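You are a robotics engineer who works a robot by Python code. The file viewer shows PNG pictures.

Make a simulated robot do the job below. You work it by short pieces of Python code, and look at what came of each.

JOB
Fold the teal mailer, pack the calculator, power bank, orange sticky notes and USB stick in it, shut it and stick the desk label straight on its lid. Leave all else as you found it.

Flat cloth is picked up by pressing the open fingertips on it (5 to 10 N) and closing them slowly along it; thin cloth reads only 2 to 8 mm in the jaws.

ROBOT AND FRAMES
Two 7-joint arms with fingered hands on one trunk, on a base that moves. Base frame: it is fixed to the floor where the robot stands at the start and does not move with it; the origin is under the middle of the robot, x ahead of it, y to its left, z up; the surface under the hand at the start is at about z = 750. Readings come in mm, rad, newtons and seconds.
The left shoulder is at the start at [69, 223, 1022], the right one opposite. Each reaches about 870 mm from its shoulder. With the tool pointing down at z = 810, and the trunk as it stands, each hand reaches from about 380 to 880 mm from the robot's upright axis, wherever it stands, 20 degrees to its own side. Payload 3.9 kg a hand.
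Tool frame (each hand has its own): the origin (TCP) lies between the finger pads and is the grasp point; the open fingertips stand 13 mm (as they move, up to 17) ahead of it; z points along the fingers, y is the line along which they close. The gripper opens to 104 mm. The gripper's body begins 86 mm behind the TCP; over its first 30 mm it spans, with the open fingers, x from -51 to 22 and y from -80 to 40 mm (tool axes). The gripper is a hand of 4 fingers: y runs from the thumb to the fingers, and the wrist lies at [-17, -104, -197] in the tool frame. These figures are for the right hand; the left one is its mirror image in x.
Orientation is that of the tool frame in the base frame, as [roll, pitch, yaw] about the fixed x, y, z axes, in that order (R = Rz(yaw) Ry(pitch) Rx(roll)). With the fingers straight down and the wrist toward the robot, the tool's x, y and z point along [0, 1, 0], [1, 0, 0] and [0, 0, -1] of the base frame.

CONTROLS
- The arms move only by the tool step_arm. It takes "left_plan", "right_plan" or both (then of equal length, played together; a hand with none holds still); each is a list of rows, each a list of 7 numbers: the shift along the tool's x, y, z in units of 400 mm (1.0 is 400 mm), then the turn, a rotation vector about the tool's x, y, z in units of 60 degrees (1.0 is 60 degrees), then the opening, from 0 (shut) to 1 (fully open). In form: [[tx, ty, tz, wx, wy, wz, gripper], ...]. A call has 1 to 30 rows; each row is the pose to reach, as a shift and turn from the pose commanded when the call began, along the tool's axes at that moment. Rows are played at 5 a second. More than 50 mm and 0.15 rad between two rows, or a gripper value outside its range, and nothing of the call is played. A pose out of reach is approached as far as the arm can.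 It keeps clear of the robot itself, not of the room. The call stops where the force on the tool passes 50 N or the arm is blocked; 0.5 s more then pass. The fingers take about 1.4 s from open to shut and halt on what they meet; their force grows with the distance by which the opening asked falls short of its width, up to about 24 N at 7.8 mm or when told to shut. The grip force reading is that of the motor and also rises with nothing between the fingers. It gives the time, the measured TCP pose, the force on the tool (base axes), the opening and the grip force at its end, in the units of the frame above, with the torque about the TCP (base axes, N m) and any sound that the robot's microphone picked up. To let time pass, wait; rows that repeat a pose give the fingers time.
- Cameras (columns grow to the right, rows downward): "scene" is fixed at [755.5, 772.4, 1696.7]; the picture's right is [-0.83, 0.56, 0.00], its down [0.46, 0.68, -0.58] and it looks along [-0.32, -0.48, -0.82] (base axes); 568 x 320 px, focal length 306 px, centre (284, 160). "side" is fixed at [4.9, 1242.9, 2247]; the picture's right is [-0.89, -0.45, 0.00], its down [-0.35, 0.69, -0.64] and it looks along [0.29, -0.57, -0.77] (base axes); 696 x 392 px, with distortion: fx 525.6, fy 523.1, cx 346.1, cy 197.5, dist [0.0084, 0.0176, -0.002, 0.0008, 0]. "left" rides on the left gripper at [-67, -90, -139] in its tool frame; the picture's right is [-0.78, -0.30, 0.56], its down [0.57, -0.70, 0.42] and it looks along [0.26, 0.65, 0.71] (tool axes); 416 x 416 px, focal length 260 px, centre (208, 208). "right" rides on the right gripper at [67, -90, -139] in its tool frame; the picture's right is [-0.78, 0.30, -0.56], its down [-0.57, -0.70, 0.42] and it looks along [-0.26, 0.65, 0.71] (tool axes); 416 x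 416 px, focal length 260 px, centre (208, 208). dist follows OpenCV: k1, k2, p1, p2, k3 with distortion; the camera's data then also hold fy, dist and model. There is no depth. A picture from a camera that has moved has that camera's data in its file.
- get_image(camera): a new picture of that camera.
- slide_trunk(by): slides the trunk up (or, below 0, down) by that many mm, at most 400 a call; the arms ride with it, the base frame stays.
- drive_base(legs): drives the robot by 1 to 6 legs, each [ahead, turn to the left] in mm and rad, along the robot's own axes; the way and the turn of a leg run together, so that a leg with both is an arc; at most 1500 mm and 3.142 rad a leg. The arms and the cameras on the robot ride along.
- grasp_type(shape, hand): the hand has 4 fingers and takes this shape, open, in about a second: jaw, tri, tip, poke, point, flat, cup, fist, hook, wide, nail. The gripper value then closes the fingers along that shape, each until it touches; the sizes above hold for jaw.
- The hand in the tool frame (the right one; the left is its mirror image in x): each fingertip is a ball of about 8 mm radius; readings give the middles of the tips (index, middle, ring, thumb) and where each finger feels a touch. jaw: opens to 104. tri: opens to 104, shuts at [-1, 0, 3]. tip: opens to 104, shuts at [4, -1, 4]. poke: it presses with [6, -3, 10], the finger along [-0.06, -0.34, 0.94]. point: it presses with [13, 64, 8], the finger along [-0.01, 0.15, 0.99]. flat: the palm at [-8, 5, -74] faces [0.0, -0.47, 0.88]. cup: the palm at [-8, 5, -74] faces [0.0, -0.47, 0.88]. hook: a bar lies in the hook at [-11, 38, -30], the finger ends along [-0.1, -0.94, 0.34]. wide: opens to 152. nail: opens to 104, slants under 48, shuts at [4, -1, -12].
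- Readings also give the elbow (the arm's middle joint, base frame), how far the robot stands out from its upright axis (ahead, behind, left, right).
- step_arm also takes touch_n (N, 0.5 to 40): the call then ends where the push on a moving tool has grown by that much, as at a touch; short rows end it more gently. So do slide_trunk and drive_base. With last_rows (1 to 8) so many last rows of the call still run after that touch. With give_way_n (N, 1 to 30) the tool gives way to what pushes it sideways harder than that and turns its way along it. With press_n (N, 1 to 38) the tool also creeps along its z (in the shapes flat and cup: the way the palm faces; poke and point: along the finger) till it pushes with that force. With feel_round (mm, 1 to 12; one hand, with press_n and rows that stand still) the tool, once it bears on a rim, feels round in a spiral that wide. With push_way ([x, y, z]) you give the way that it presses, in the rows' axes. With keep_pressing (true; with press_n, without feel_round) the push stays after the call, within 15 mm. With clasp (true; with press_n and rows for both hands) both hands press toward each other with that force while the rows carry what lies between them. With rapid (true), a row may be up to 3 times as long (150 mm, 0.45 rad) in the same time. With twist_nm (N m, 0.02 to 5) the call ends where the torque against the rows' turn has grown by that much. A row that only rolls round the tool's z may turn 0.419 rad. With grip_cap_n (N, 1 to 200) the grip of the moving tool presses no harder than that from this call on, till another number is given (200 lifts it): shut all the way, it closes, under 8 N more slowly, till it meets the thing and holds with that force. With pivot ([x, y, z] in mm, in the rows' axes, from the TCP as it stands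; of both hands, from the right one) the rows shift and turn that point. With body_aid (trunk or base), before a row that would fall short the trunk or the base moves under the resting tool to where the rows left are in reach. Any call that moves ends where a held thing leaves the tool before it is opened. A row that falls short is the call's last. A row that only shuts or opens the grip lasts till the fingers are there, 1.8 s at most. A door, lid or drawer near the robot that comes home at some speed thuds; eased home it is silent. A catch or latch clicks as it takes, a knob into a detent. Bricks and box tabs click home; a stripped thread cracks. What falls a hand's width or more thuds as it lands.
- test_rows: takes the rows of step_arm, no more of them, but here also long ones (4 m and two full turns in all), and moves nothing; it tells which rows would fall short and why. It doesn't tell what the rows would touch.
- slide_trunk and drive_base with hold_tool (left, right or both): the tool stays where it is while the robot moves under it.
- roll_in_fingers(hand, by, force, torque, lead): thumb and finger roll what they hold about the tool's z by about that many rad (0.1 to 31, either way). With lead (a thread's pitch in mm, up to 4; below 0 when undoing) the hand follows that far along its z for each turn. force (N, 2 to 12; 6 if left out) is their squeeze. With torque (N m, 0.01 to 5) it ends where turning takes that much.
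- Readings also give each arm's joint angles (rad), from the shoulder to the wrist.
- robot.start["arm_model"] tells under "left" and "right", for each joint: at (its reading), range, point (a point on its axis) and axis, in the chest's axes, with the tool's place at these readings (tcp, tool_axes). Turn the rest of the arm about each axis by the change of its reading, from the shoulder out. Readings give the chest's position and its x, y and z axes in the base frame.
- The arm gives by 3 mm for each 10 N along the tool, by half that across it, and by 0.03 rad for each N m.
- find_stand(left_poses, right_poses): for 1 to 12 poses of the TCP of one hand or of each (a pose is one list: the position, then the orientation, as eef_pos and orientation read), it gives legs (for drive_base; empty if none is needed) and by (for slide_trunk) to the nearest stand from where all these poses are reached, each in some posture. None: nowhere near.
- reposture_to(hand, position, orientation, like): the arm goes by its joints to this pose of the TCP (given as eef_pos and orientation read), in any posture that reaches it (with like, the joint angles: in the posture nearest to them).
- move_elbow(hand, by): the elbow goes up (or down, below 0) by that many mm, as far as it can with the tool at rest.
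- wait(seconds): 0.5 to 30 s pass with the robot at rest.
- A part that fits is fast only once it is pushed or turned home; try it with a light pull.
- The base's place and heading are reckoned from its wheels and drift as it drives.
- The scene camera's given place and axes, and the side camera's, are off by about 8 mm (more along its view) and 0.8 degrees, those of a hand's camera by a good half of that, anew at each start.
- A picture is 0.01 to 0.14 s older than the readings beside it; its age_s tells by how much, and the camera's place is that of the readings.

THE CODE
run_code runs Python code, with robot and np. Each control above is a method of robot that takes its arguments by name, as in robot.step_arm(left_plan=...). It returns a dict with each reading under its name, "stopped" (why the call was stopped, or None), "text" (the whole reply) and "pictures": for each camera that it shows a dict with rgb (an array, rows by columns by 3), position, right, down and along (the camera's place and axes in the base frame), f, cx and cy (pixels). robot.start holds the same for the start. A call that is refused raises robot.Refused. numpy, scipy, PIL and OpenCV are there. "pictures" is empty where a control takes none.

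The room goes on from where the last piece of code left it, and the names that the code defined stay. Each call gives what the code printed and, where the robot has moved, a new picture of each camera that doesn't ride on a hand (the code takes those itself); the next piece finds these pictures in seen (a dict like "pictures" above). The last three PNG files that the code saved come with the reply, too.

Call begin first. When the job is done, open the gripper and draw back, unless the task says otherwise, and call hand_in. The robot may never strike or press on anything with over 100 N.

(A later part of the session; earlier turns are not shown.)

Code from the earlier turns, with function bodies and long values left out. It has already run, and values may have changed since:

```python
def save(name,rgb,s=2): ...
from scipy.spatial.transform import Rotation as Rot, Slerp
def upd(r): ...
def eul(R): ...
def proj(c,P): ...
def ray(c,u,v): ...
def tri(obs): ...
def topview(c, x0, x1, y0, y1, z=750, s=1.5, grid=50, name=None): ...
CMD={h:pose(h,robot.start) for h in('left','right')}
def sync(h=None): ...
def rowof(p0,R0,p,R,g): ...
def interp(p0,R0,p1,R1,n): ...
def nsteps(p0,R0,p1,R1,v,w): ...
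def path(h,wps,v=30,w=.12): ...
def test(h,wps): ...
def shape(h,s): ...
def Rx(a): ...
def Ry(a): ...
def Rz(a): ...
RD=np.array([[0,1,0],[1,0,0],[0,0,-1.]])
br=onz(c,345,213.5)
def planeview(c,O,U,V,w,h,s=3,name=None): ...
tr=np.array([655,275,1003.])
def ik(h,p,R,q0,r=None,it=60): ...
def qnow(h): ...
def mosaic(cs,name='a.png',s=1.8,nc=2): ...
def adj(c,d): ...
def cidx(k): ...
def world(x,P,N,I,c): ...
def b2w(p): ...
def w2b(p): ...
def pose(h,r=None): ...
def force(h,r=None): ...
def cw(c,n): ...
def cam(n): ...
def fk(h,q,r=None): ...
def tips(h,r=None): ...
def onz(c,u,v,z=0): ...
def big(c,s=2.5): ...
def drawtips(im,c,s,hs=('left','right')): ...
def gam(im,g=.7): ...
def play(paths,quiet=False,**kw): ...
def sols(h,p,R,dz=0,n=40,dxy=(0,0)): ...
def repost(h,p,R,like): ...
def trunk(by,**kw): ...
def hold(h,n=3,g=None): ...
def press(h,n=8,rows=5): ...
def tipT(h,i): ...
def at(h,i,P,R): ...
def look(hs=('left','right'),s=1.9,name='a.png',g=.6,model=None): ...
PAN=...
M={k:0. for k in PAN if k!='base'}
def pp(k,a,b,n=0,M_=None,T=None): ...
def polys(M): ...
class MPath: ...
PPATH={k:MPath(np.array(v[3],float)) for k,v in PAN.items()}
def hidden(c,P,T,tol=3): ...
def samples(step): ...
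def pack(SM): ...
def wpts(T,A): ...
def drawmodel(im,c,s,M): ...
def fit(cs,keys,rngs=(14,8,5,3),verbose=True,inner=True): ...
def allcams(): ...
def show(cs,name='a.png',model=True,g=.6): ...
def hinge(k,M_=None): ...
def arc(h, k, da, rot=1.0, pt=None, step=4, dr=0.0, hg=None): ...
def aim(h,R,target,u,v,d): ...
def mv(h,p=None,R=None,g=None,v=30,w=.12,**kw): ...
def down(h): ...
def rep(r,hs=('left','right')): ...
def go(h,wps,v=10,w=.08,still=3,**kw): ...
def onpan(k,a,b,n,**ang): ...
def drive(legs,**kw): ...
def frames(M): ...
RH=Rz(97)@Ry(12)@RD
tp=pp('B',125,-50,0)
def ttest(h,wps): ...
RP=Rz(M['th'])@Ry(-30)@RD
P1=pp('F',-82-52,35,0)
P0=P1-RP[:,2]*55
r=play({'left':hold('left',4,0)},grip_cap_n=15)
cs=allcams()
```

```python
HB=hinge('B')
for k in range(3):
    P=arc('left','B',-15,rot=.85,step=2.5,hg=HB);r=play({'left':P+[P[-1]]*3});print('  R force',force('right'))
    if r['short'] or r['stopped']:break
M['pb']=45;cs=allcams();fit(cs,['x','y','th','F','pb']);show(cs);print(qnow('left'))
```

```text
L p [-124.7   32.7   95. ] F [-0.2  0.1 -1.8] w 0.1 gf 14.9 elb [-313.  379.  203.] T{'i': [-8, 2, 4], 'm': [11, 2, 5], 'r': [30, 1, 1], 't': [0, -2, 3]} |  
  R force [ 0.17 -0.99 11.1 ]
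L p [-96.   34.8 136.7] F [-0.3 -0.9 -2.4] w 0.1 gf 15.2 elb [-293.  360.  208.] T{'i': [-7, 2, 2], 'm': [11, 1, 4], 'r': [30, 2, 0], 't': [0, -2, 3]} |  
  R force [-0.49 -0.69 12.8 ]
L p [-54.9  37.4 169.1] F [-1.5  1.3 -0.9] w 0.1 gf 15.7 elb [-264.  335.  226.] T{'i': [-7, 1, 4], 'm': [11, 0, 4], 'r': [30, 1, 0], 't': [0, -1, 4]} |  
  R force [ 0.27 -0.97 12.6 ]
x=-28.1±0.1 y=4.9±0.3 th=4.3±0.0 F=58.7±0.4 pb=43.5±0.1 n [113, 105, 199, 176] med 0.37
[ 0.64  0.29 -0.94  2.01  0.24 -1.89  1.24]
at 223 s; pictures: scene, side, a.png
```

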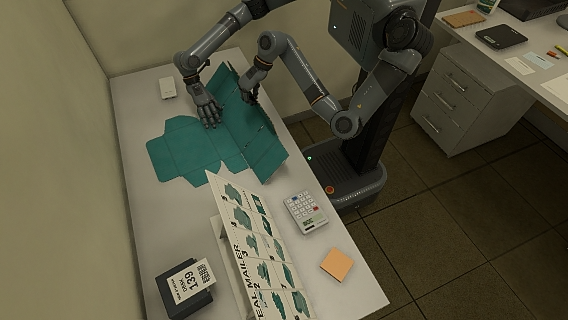

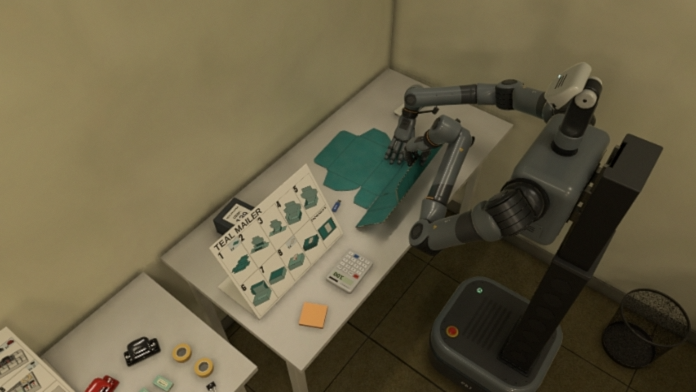

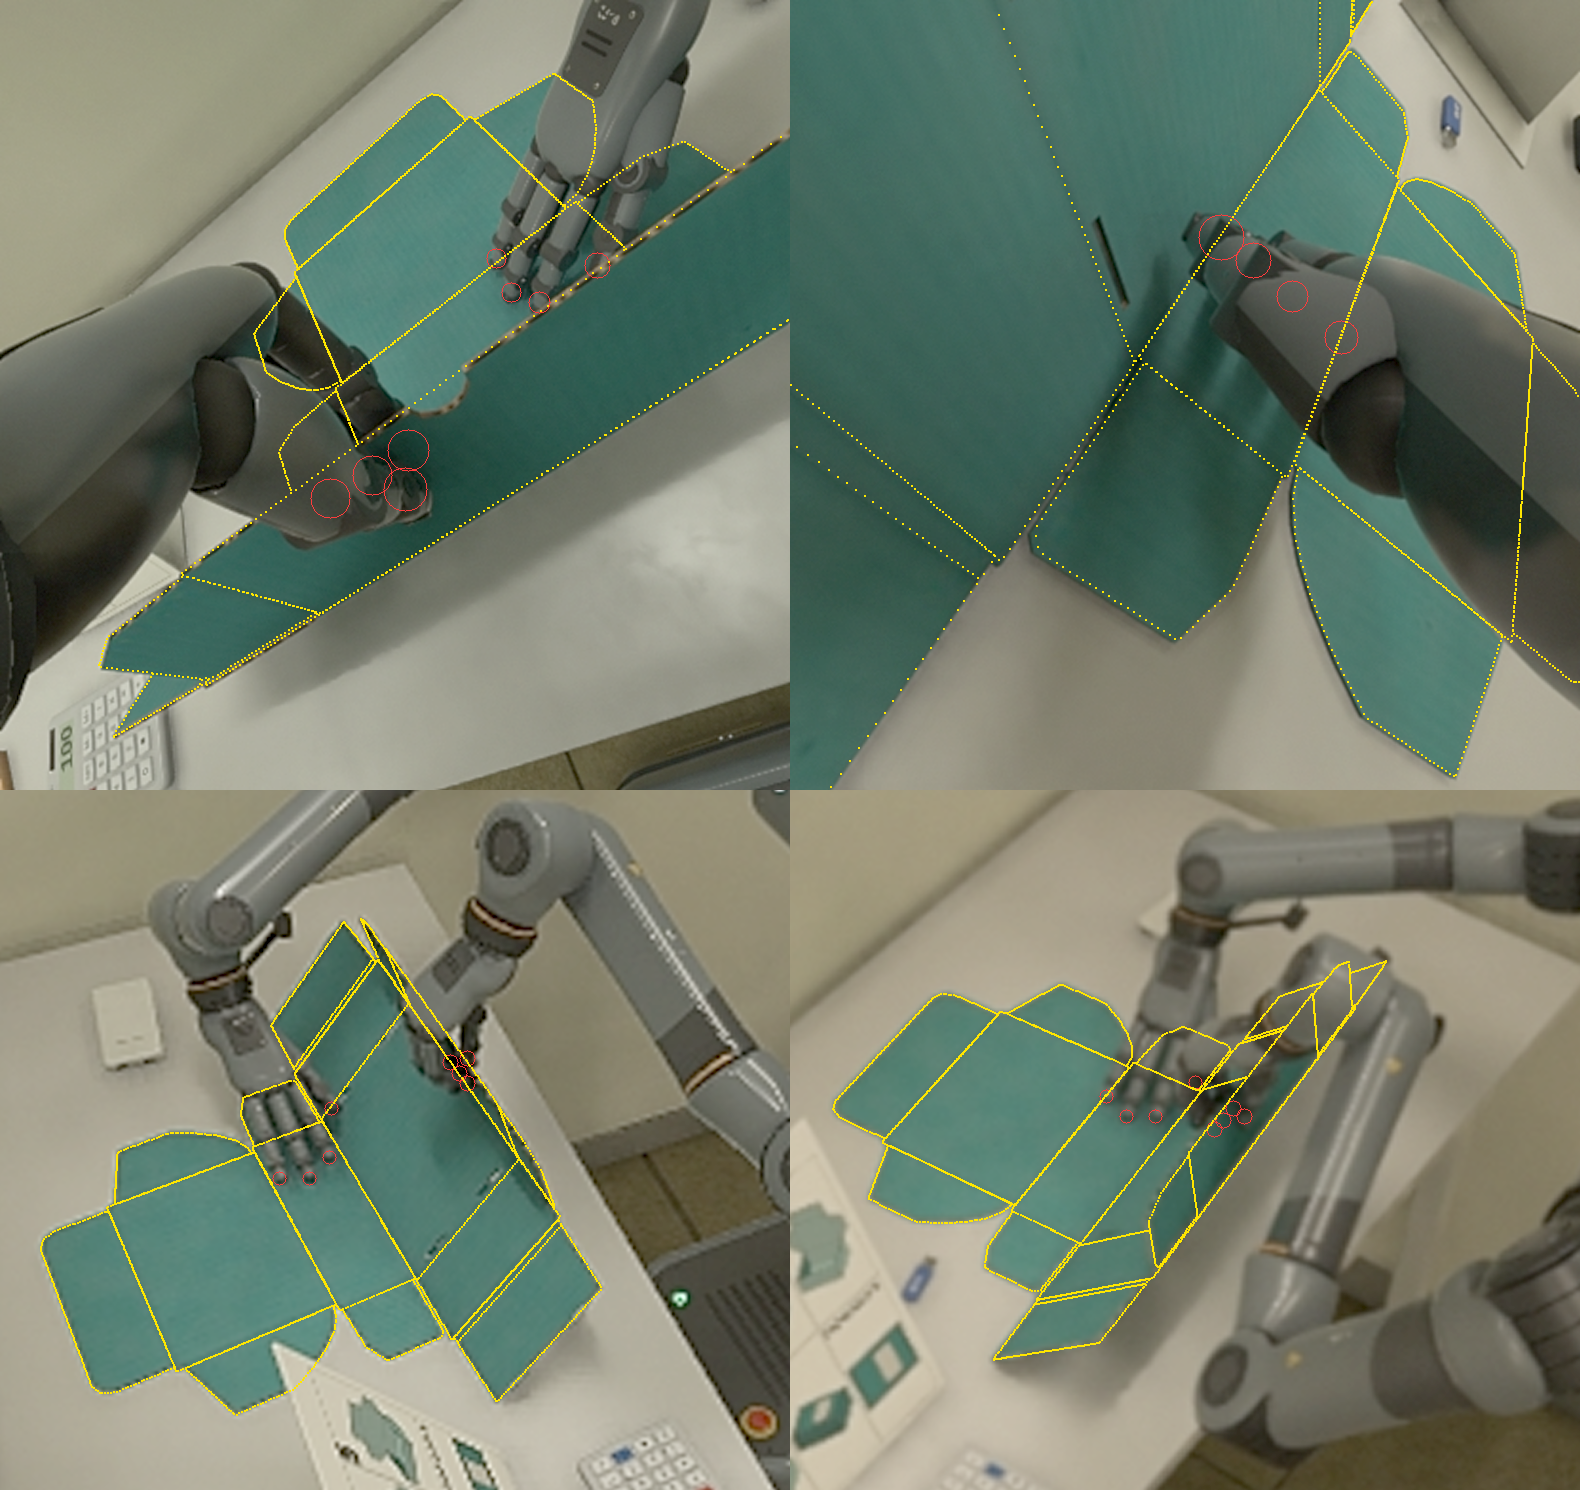

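```python
P=arc('left','B',-19,rot=.5,step=2.5,hg=HB);r=play({'left':P+[P[-1]]*3});print('  R force',force('right'),qnow('left'))
M['pb']=62;cs=allcams();fit(cs,['x','y','th','F','pb'])
if not r['short']:
    P=arc('left','B',26,rot=.6,step=3,hg=HB);r=play({'left':P+[P[-1]]*3})
    mv('right',CMD['right'][0]+[0,-20,60]);sync('right')
    mv('right',[60,-290,190],Rz(80)@RD)
M['pb']=36;cs=allcams();fit(cs,['x','y','th','F','pb','B']);show(cs)
```

```text
L p [  3.4  42.9 194.3] F [-2.1  0.9  0.6] w 0.1 gf 15.0 elb [-227.  304.  259.] T{'i': [-7, 2, 4], 'm': [11, 2, 3], 'r': [30, 2, -1], 't': [0, -2, 5]} |  
  R force [ 0.55 -0.82 12.1 ] [ 0.8   0.21 -0.74  1.75  0.47 -1.92  1.11]
x=-28.2±0.2 y=5.9±0.3 th=4.3±0.0 F=59.5±0.5 pb=62.3±0.1 n [138, 116, 229, 103] med 0.52
L p [-75.4  35.8 155.8] F [-0.5 -0.8  0.2] w 0.1 gf 15.1 elb [-276.  347.  214.] T{'i': [-7, 3, 4], 'm': [11, 1, 4], 'r': [30, 1, 1], 't': [1, -2, 3]} |  
!! right off by [-0.01  3.15 -5.8 ] ang 0.035123451259490866
R p [ 103.  -159.9   60.1] F [-0.5 -0.1  0.7] w 0.0 gf 0.1 elb [-208. -300.  358.]  |  
R p [  61.1 -290.1  192.2] F [ 0.8  0.  -0.6] w 0.0 gf 0.0 elb [-294. -401.  420.]  |  
x=-24.2±0.2 y=5.2±0.2 th=6.2±0.0 F=57.6±0.4 pb=36.0±0.1 B=-0.5±0.1 n [122, 119, 276, 185] med 0.71
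at 230 s; pictures: scene, side, a.png
```

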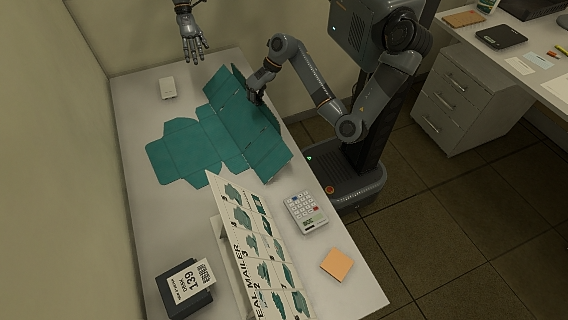

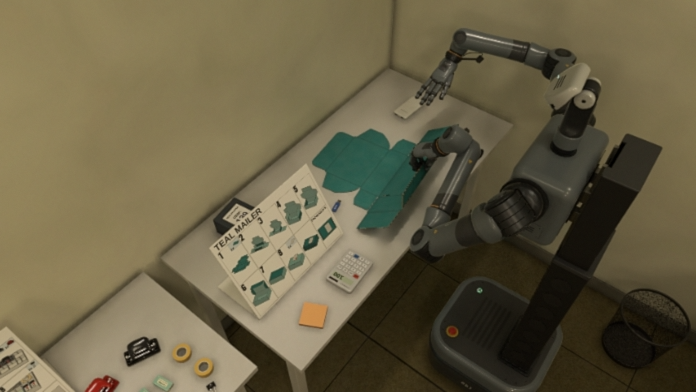

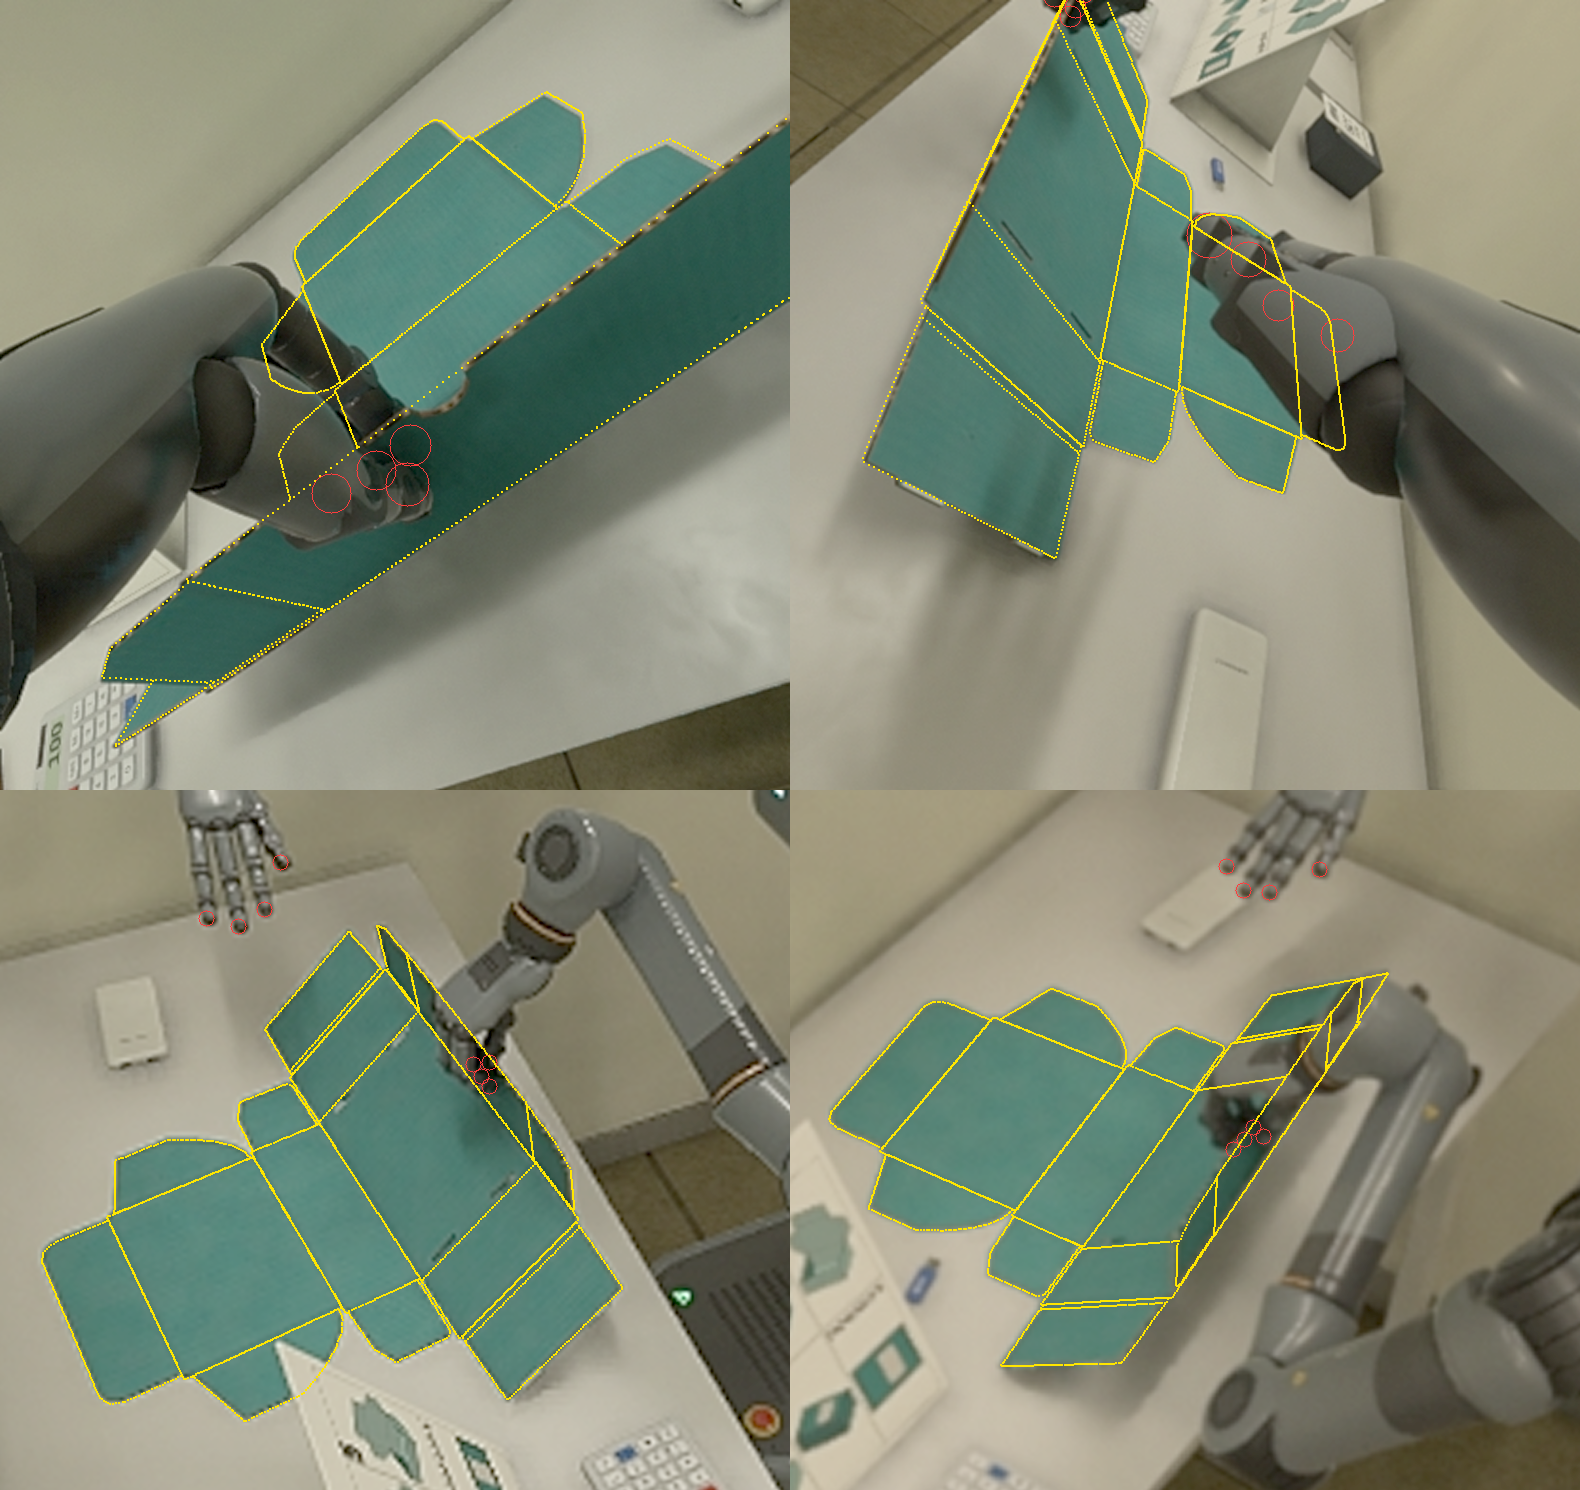

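```python
RPe=Ry(-30)@RD
Pe=pp('F',-82-52,35,0,M_={**M,'pb':0,'x':-28,'y':0,'th':0,'F':57.5})
A=arc('left','B',36,rot=.85,step=3);n=len(A)
P=[]
for i,(p,R,g) in enumerate(A):
    f=(i+1)/n;P.append((p+f*(Pe-A[-1][0]),Rot.from_rotvec(f*Rot.from_matrix(RPe@A[-1][1].T).as_rotvec()).as_matrix()@R,g))
r=play({'left':P+[P[-1]]*3})
M.update(pb=0,x=-28,y=0,th=0,B=28,lid=-3);cs=allcams();fit(cs,['x','y','th','F','pb','B','lid'],rngs=(30,20,12,6,4));show(cs)
```

```text
L p [-139.8   33.    46.7] F [ 0.  -0.1  0.3] w 0.1 gf 15.0 elb [-331.  395.  200.] T{'i': [-8, 4, 4], 'm': [11, 1, 3], 't': [0, -1, 2]} |  
x=-23.3±0.1 y=11.2±0.2 th=6.5±0.0 F=55.0±0.4 pb=-0.2±0.1 B=25.9±0.3 lid=-0.5±0.4 n [136, 177, 246, 238] med 0.6
at 234 s; pictures: scene, side, a.png
```

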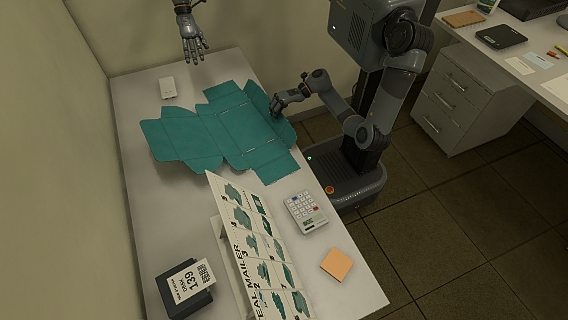

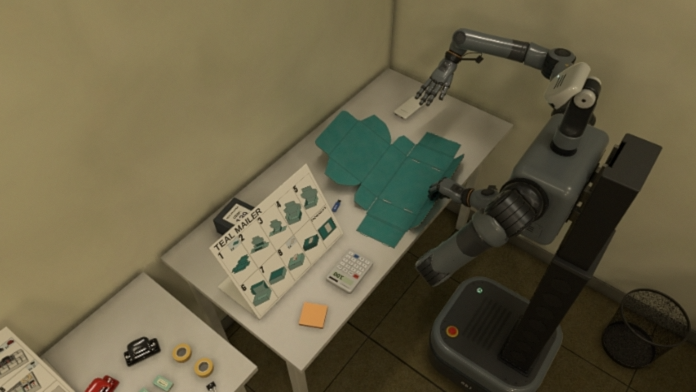

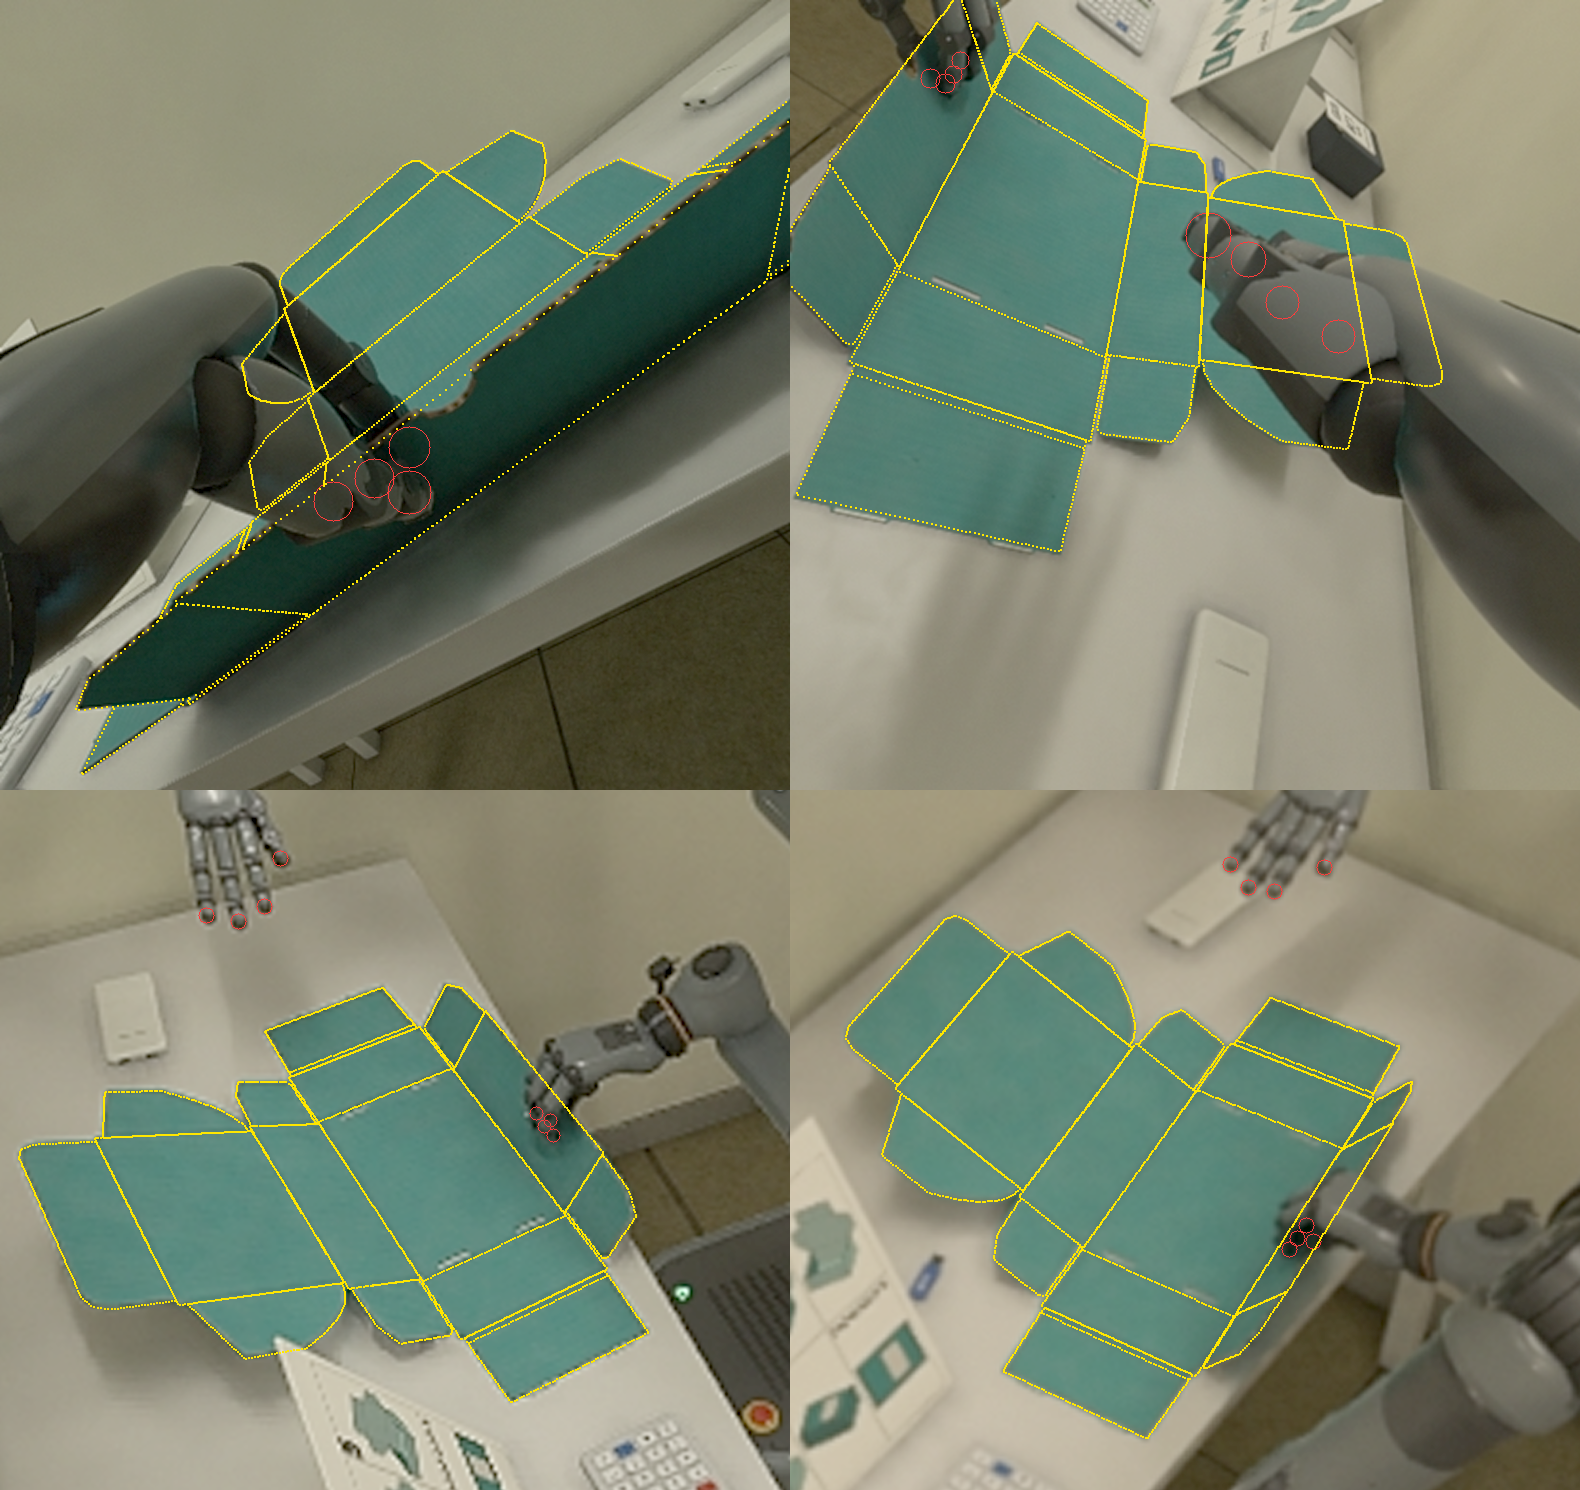

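```python
def handsph(h,shp,g):
    out=[]
    if shp in('jaw','tri'):
        y=8+52*g
        for nm,xo,xc,zt in(('i',12,7,3),('m',-11,-11,4),('r',-35,-30,0)):
            xt=xc+(xo-xc)*g;yp=28+32*g
            out+=[(nm+'tip',xt,y,zt,9),(nm+'dip',xt,y+(yp-y)*.6+2,-14,9),(nm+'pip',xo,yp,-35,10),(nm+'pp',xo,(yp+28)/2,-55,10),(nm+'mcp',xo,28,-76,12)]
        out+=[('ttip',0,-y,2,9.5),('tip2',0,-y-12+10*g,-17,10),('tmcp',3,-35-20*g,-48,13),('tbase',0,-40,-92,22),('tb2',2,-38-10*g,-70,17)]
    elif shp=='flat':
        for nm,t,xo in(('i',(15,93,-21),12),('m',(-11,100.6,-14),-11),('r',(-38,94,-20),-35)):
            t=np.array(t);b=np.array([xo,24,-68])
            for k,f in enumerate((0,.25,.5,.75,1)):out.append((nm+('tip' if k==0 else str(k)),*(t+(b-t)*f),9+2*f))
        out+=[('ttip',49.5,49.5,-45,9.5),('t1',44,28,-57,10),('t2',35,0,-72,13),('tbase',15,-35,-97,22)]
    out+=[('palm1',5,2,-95,19),('palm2',-30,2,-95,19),('palm3',-13,-33,-116,29),('flange',-17,-65,-145,37),('wrist',-17,-104,-197,52),('cam',67,-90,-139,20),('camarm',35,-80,-148,10)]
    A=np.array([o[1:] for o in out],float)
    if h=='left':A[:,0]*=-1
    return [o[0] for o in out],A[:,:3],A[:,3]
def pdist(P,poly,R,t):
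    L=(P-t)@R;q=L[:,:2];a=poly;b=np.roll(poly,-1,0);d=b-a
    u=np.clip(((q[:,None]-a)*d).sum(-1)/(d*d).sum(-1),0,1);e=np.linalg.norm(q[:,None]-(a+u[...,None]*d),axis=-1).min(1)
    e[MPath(poly).contains_points(q)]=0
    return np.hypot(e,L[:,2])
cU=np.array([0.,1,0]);cB=b2w(br);cT=b2w(tr);cV=(cT-cB);cV[1]=0;cL=np.linalg.norm(cV);cV/=cL
CARD=(np.array([[0,0],[420,0],[420,cL],[0,cL]],float),np.stack([cU,cV,np.cross(cU,cV)],1),cB)
def clear(h,p,R,M_,shp='jaw',g=1,lim=12,elb=None):
    nm,C,rad=handsph(h,shp,g);P=C@R.T+p
    if elb is not None:
        w=P[nm.index('wrist')];fs=np.linspace(.1,1,8);P=np.vstack([P,w+(np.array(elb)-w)*fs[:,None]]);rad=np.r_[rad,[48]*8];nm=nm+['fore']*8
    T=frames(M_);out=[]
    for k in PAN:
        d=pdist(P,PPATH[k].P,*T[k])-rad-1.3
        for j in np.argsort(d)[:3]:
            if d[j]<lim:out.append(f'{k}:{nm[j]}={d[j]:.0f}')
    d=pdist(P,*CARD)-rad
    if d.min()<40:out.append(f'CARD:{nm[d.argmin()]}={d.min():.0f}')
    d=P[:,2]-rad
    if d.min()<lim:out.append(f'table:{nm[d.argmin()]}={d.min():.0f}')
    return ' '.join(out)
for tilt in(-10,-20):
  for xl in(-45,-30):
    RL_=Rz(M['th'])@Ry(tilt)@Rx(-2)@Rz(-90)@RD
    p=pp('base',xl,35,13)
    print(tilt,xl,clear('left',p,RL_,{**M,'B':118,'lid':0},lim=25,elb=[-300,380,280]))
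def strad(B,r_,Bt,dn=12,y=-108,fi=0,n=-10):
    R=Rz(M['th'])@Ry(90-Bt)@Rx(-dn)@np.array([[0,1,0],[0,0,1],[1,0,0.]])
    t=[np.array([12,59,3.]),np.array([-11,60,4.]),np.array([-35,60,0.])][fi]
    return pp('B',82+r_,y,n,M_={**M,'B':B})-R@t,R
for B,Bt,fi in((26,35,0),(60,60,1),(90,75,2),(118,85,2)):
    p,R=strad(B,165,Bt,fi=fi);print(B,p.round(0),(p+R@[-17,-104,-197]).round(0),R[:,2],clear('right',p,R,{**M,'B':B}))
```

```text
-10 -45 base:ttip=-2 base:itip=-0 base:mtip=3 F:itip=17 F:idip=24 lid:wrist=-9 lid:flange=8 lid:fore=24 tuck:wrist=-6 tuck:flange=23 oL:ttip=22 dL:wrist=-14 dL:flange=9 dL:fore=14 table:ttip=0
-10 -30 base:ttip=-2 base:itip=-0 base:mtip=3 lid:wrist=-18 lid:flange=-5 lid:palm2=15 tuck:wrist=-13 tuck:flange=19 tuck:fore=19 oL:ttip=22 dL:wrist=-28 dL:flange=-4 dL:fore=2 table:ttip=1
-20 -45 base:itip=-2 base:ttip=-2 base:mtip=5 F:itip=17 F:idip=20 F:ipip=25 lid:wrist=19 tuck:wrist=19 oL:ttip=22 dL:wrist=18 table:itip=0
-20 -30 base:itip=-2 base:ttip=-2 base:mtip=5 lid:wrist=6 lid:flange=18 tuck:wrist=8 oL:ttip=22 dL:wrist=4 dL:flange=19 table:itip=0
26 [180. -80. 107.] [ 163. -279.  206.] [-0.28  0.95 -0.12] lid:itip=0 lid:mtip=4 lid:idip=5 dR:rpp=-11 dR:mpp=-8 dR:ipp=-4
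60 [115. -83. 179.] [  60. -287.  253.] [-0.21  0.96 -0.18] lid:itip=-1 lid:mtip=-1 lid:rtip=-1 dR:rpp=-5 dR:mpp=-5 dR:ipp=-4
90 [ 31. -84. 215.] [ -40. -290.  266.] [-0.16  0.97 -0.2 ] lid:rtip=-1 lid:rdip=3 lid:mtip=5 dR:mpp=-9 dR:rpp=-8 dR:ipp=-2
118 [-55. -94. 191.] [-133. -300.  225.] [-0.13  0.97 -0.21] lid:rtip=-1 lid:rdip=4 lid:mtip=11 dR:rpp=-9 dR:mmcp=-9 dR:rmcp=-4
at 234 s; pictures: none, as the robot has not moved
```

```python
for tilt,roll,shp,g in((-25,-2,'jaw',1),(-25,-25,'jaw',0),(-20,-35,'jaw',0),(-20,0,'flat',1),(-30,0,'flat',1)):
    RL_=Rz(M['th'])@Ry(tilt)@Rx(roll)@Rz(-90)@RD
    nm,C,rad=handsph('left',shp,g);j=np.argmin((C@RL_.T)[:,2]-rad)
    p=pp('base',-40,(0 if nm[j]!='ttip' or g==0 else 95),10)-RL_@C[j]
    print(tilt,roll,shp,nm[j],(p+RL_@[17,-104,-197]).round(0),clear('left',p,RL_,{**M,'B':116,'lid':12},shp,g,lim=25,elb=[-300,380,280]))
def strad(B,r_,Bt,dn=10,y=-113,fi=0,lead=10,n=-10):
    R=Rz(M['th'])@Ry(90-Bt)@Rx(-dn)@Rz(lead)@np.array([[0,1,0],[0,0,1],[1,0,0.]])
    t=handsph('right','jaw',.55)[1][[0,5,10][fi]]
    return pp('B',82+r_,y,n,M_={**M,'B':B})-R@t,R
for B,Bt,fi,r_ in((26,35,0,150),(60,60,1,125),(90,80,2,97),(116,95,2,95)):
    p,R=strad(B,r_,Bt,fi=fi);print(B,p.round(0),(p+R@[-17,-104,-197]).round(0),R[:,2],clear('right',p,R,{**M,'B':B},g=.55))
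```

```text
-25 -2 jaw itip [-138.  170.  199.] base:itip=-0 base:ttip=1 base:mtip=8 lid:flange=11 lid:wrist=18 lid:palm2=24 tuck:wrist=17 tuck:flange=18 oL:ttip=3 oL:tip2=18 dL:wrist=8 dL:flange=8 table:itip=2
-25 -25 jaw ttip [-126.  172.  145.] base:ttip=-1 base:itip=2 base:mtip=9 F:cam=-5 F:camarm=18 eFL:cam=-8 eFL:camarm=18 dL:wrist=6 dL:fore=20 table:ttip=1
-20 -35 jaw ttip [-106.  196.  118.] base:ttip=-1 base:itip=5 base:tip2=7 F:cam=5 F:camarm=24 eFL:cam=-15 eFL:camarm=17 dL:wrist=5 dL:fore=18 table:ttip=1
-20 0 flat itip [-115.  199.  187.] base:itip=-0 base:mtip=2 base:ttip=10 F:ttip=2 F:t1=10 F:t2=20 lid:flange=19 lid:palm2=21 lid:palm3=22 eFL:cam=22 dL:wrist=-12 dL:flange=0 dL:fore=17 table:itip=2
-30 0 flat itip [-145.  195.  179.] base:itip=-0 base:ttip=3 base:mtip=7 F:ttip=-3 F:t1=3 F:t2=11 eFL:cam=11 eFL:tbase=24 eFL:t2=25 dL:wrist=16 dL:flange=20 table:itip=2
26 [184. -90.  83.] [ 185. -303.  150.] [-0.35  0.94  0.04] lid:itip=-1 lid:mtip=2 lid:rtip=8 dR:itip=-1 dR:imcp=-1 dR:mtip=2
60 [119. -95. 133.] [  94. -311.  185.] [-0.34  0.94 -0.06] lid:mtip=-1 lid:itip=-1 lid:rtip=2 dR:mtip=-0 dR:rtip=0 dR:itip=0
90 [ 52. -95. 138.] [  12. -312.  169.] [-0.31  0.94 -0.14] B:rtip=9 lid:rtip=-0 lid:mtip=2 lid:itip=6 dR:palm1=-2 dR:rtip=-0 dR:mtip=6
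116 [   0. -100.  121.] [ -45. -319.  135.] [-0.27  0.95 -0.19] B:rtip=7 lid:rtip=-0 lid:mtip=6 lid:rdip=12 eBR:rtip=12 dR:rtip=-0 dR:palm1=2 dR:mtip=9
at 234 s; pictures: none, as the robot has not moved
```

```python
r=play({'left':hold('left',5,.45)},grip_cap_n=200,quiet=True)
p,R=CMD['left']
go('left',[(p-R[:,2]*55,),([-110,60,150],Ry(-10)@RD),([-70,70,150],Ry(-10)@Rz(-80)@RD,1)],v=25,w=.12,still=0)
shape('right','jaw')
drive([[105,0]],hold_tool='both')
cs=allcams();fit(cs,['x','y','th','F','pb','B','lid']);show(cs);print(qnow('left'),qnow('right'))
```

```text
L p [-72.4  68.7 151.1] F [-0.8  0.3  0. ] w 100.4 gf 0.1 elb [-253.  493.  370.]  |  
L p [-70.3  69.3 149.7] F [-0.3 -0.4 -0.1] w 100.4 gf 0.1 elb [-204.  512.  354.]  | R p [  60.2 -288.9  191.3] F [-0.2  0.7  0.2] w 95.9 gf 0.0 elb [-285. -426.  458.]  |  {'cut short': 'leg 1'}
chest [-448.27   69.7   439.2 ]
x=-23.5±0.1 y=11.3±0.3 th=6.5±0.0 F=56.7±0.5 pb=0.2±0.2 B=27.3±0.3 lid=-2.3±0.5 n [80, 155, 203, 164] med 0.56
[ 0.8   1.07 -1.24  2.49  0.77 -0.89  0.19] [ 0.63  1.6  -0.71  1.74  2.24 -1.17 -1.22]
at 244 s; pictures: scene, side, a.png
```

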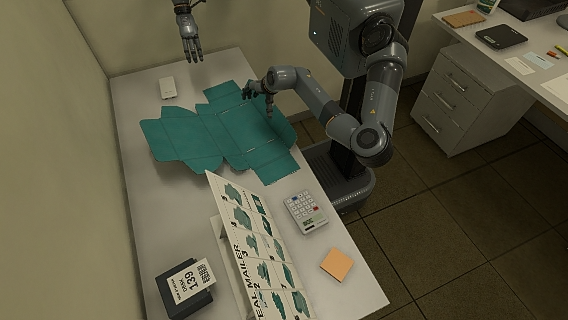

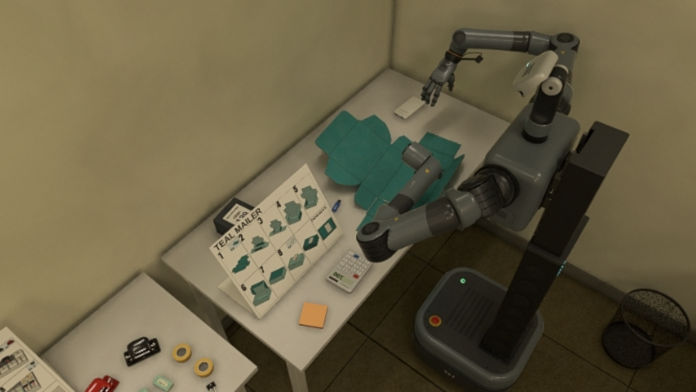

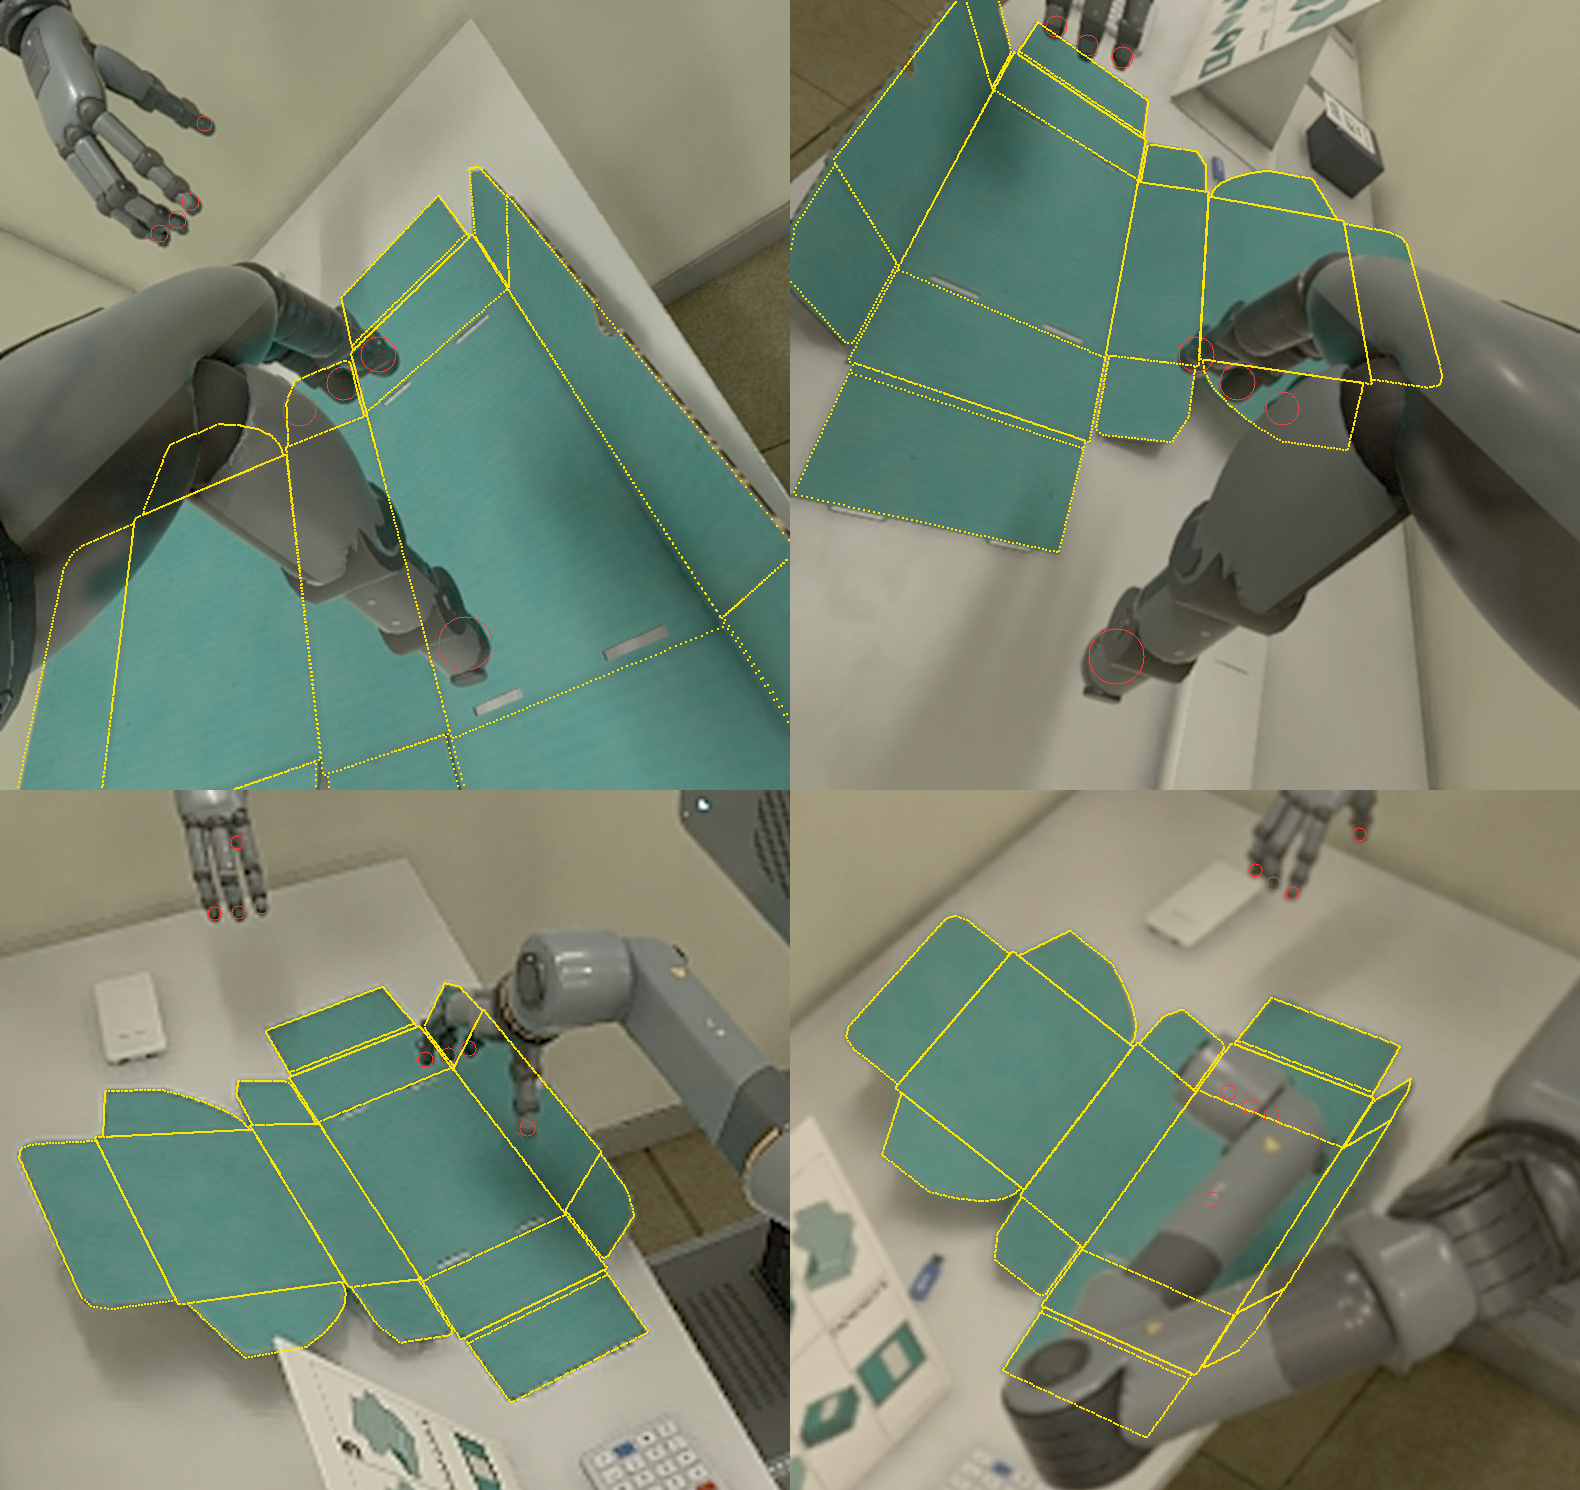

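```python
RL_=Rz(M['th'])@Ry(-27)@Rx(-2)@Rz(-90)@RD
p=pp('base',-36,25,13)
print(clear('left',p,RL_,{**M,'B':116,'lid':12},lim=25,elb=[-250,450,280]))
go('left',[(p+[0,0,70],RL_),(p+[0,0,20],)],v=20,still=0)
mv('left',p+[0,0,-8],v=3,touch_n=3)
play({'left':hold('left',9)},press_n=15,keep_pressing=True,push_way=down('left'))
p0,R0=strad(20,150,40,lead=4,fi=0,y=-215,n=-14);p1,_=strad(20,150,40,lead=4,fi=0,y=-113,n=-14)
W_=[(p0+[-30,0,70],R0),(p0,R0),(p1,R0)]+[strad(B,r_,Bt,fi=fi) for B,Bt,fi,r_ in((40,45,0,145),(60,60,1,125),(90,80,2,97),(116,95,2,95))]
for p,R in W_[:3]:print(p.round(0),clear('right',p,R,M,g=.55))
print(ttest('right',W_))
```

```text
base:itip=-4 base:ttip=-1 base:mtip=6 lid:wrist=7 lid:flange=19 tuck:wrist=1 tuck:flange=22 dL:wrist=11 dL:flange=23 table:itip=-0
L p [-64.1  32.2  35.9] F [0.6 1.  1. ] w 100.4 gf 0.0 elb [-233.  470.  253.]  |  
L p [-63.8  31.7  16.3] F [ 0.2 -0.3  1.6] w 101.9 gf 0.1 elb [-240.  462.  250.] T{'i': [-15, 57, 8]} | STOP stopped in row 9 (left hand): the force on the tool changed by as much as was asked; the c 
L p [-64.4  31.8  13.6] F [-0.1  3.4 13.4] w 92.2 gf 0.1 elb [-242.  464.  248.] T{'i': [-17, 66, 7], 't': [-3, -67, 8]} |  
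[ 168. -187.  132.] 
[ 198. -187.   62.] table:rpip=-3
[187. -86.  62.] dR:palm1=6 dR:imcp=10 table:rpip=-3
right hand would fall short: row 2, 3 (row 2: the arm is stretched; short by 28.0 mm and 0.0 rad; another posture of the arm reaches the last pose; with body_aid the robot looks for a place from which the rows are in reach)
at 253 s; pictures: scene, side
```

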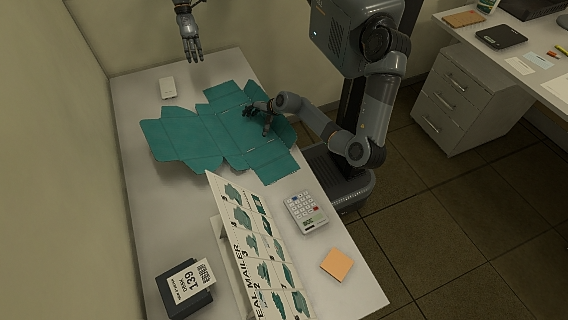

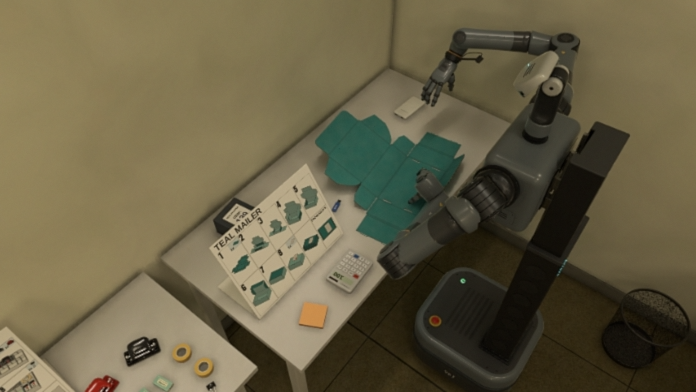

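```python
def strad(B,r_,Bt,dn=10,y=-113,fi=0,lead=10,n=-10):
    R=Rz(M['th'])@Ry(90-Bt)@Rx(-dn)@Rz(lead)@np.array([[0,1,0],[0,0,1],[1,0,0.]])
    t=handsph('right','jaw',.55)[1][[0,5,10][fi]]
    return pp('B',82+r_,y,n,M_={**M,'B':B})-R@t,R
p1,R0=strad(25,165,27,dn=22,lead=-6,fi=0,y=-113,n=-13);p0=p1+Rz(M['th'])@np.array([-30,-95,-8])
W_=[(p0+[-20,-10,70],R0),(p0,R0),((p0+p1)/2,R0),(p1,R0)]+[strad(B,r_,Bt,fi=fi) for B,Bt,fi,r_ in((40,40,0,150),(60,60,1,125),(90,80,2,97),(116,95,2,95))]
for p,R in W_[:4]:print(p.round(0),clear('right',p,R,M,g=.55,lim=22))
print(ttest('right',W_))
```

```text
[ 161. -188.  150.] 
[ 181. -178.   80.] dR:itip=19
[ 191. -129.   84.] dR:itip=3 dR:mtip=4 dR:idip=8
[200. -80.  88.] lid:itip=6 lid:mtip=7 lid:rtip=14 dR:imcp=-11 dR:mmcp=-7 dR:ipp=-2
every row is in reach
at 255 s; pictures: scene, side
```

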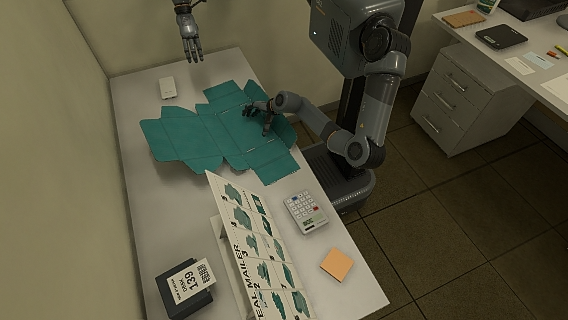

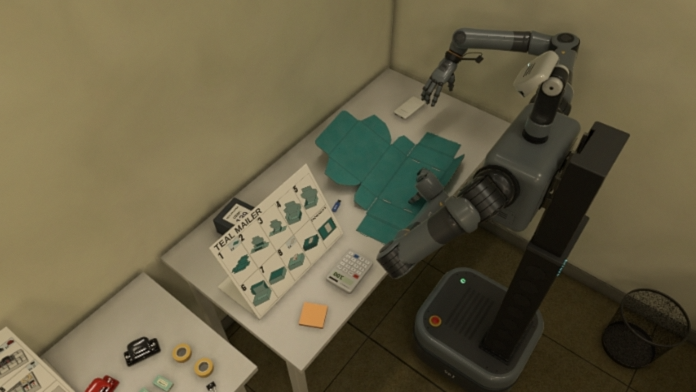

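```python
go('right',[(p0+[-30,-30,110],R0,.55),(p0+[0,-8,0],R0)],v=20,w=.1)
p1,_=strad(25,165,27,dn=22,lead=-6,fi=0,y=-132,n=-13)
print(clear('right',p1,R0,M,g=.55,lim=22))
go('right',[(p1,R0)],v=10);print(qnow('right'))
cs=allcams();show(cs)
```

```text
R p [ 180.7 -185.5   80.7] F [-0.1  0.2 -0.2] w 57.6 gf 0.0 elb [-122. -290.  353.]  |  
lid:itip=13 lid:mtip=19 dR:ipp=-2 dR:mpp=1 dR:imcp=4
R p [201.5 -98.2  87.3] F [ 0.5  0.1 -0.2] w 57.6 gf 0.1 elb [-111. -269.  353.]  |  
[ 1.04  0.72 -1.08  0.75  2.14 -1.26  0.87]
at 268 s; pictures: scene, side, a.png
```

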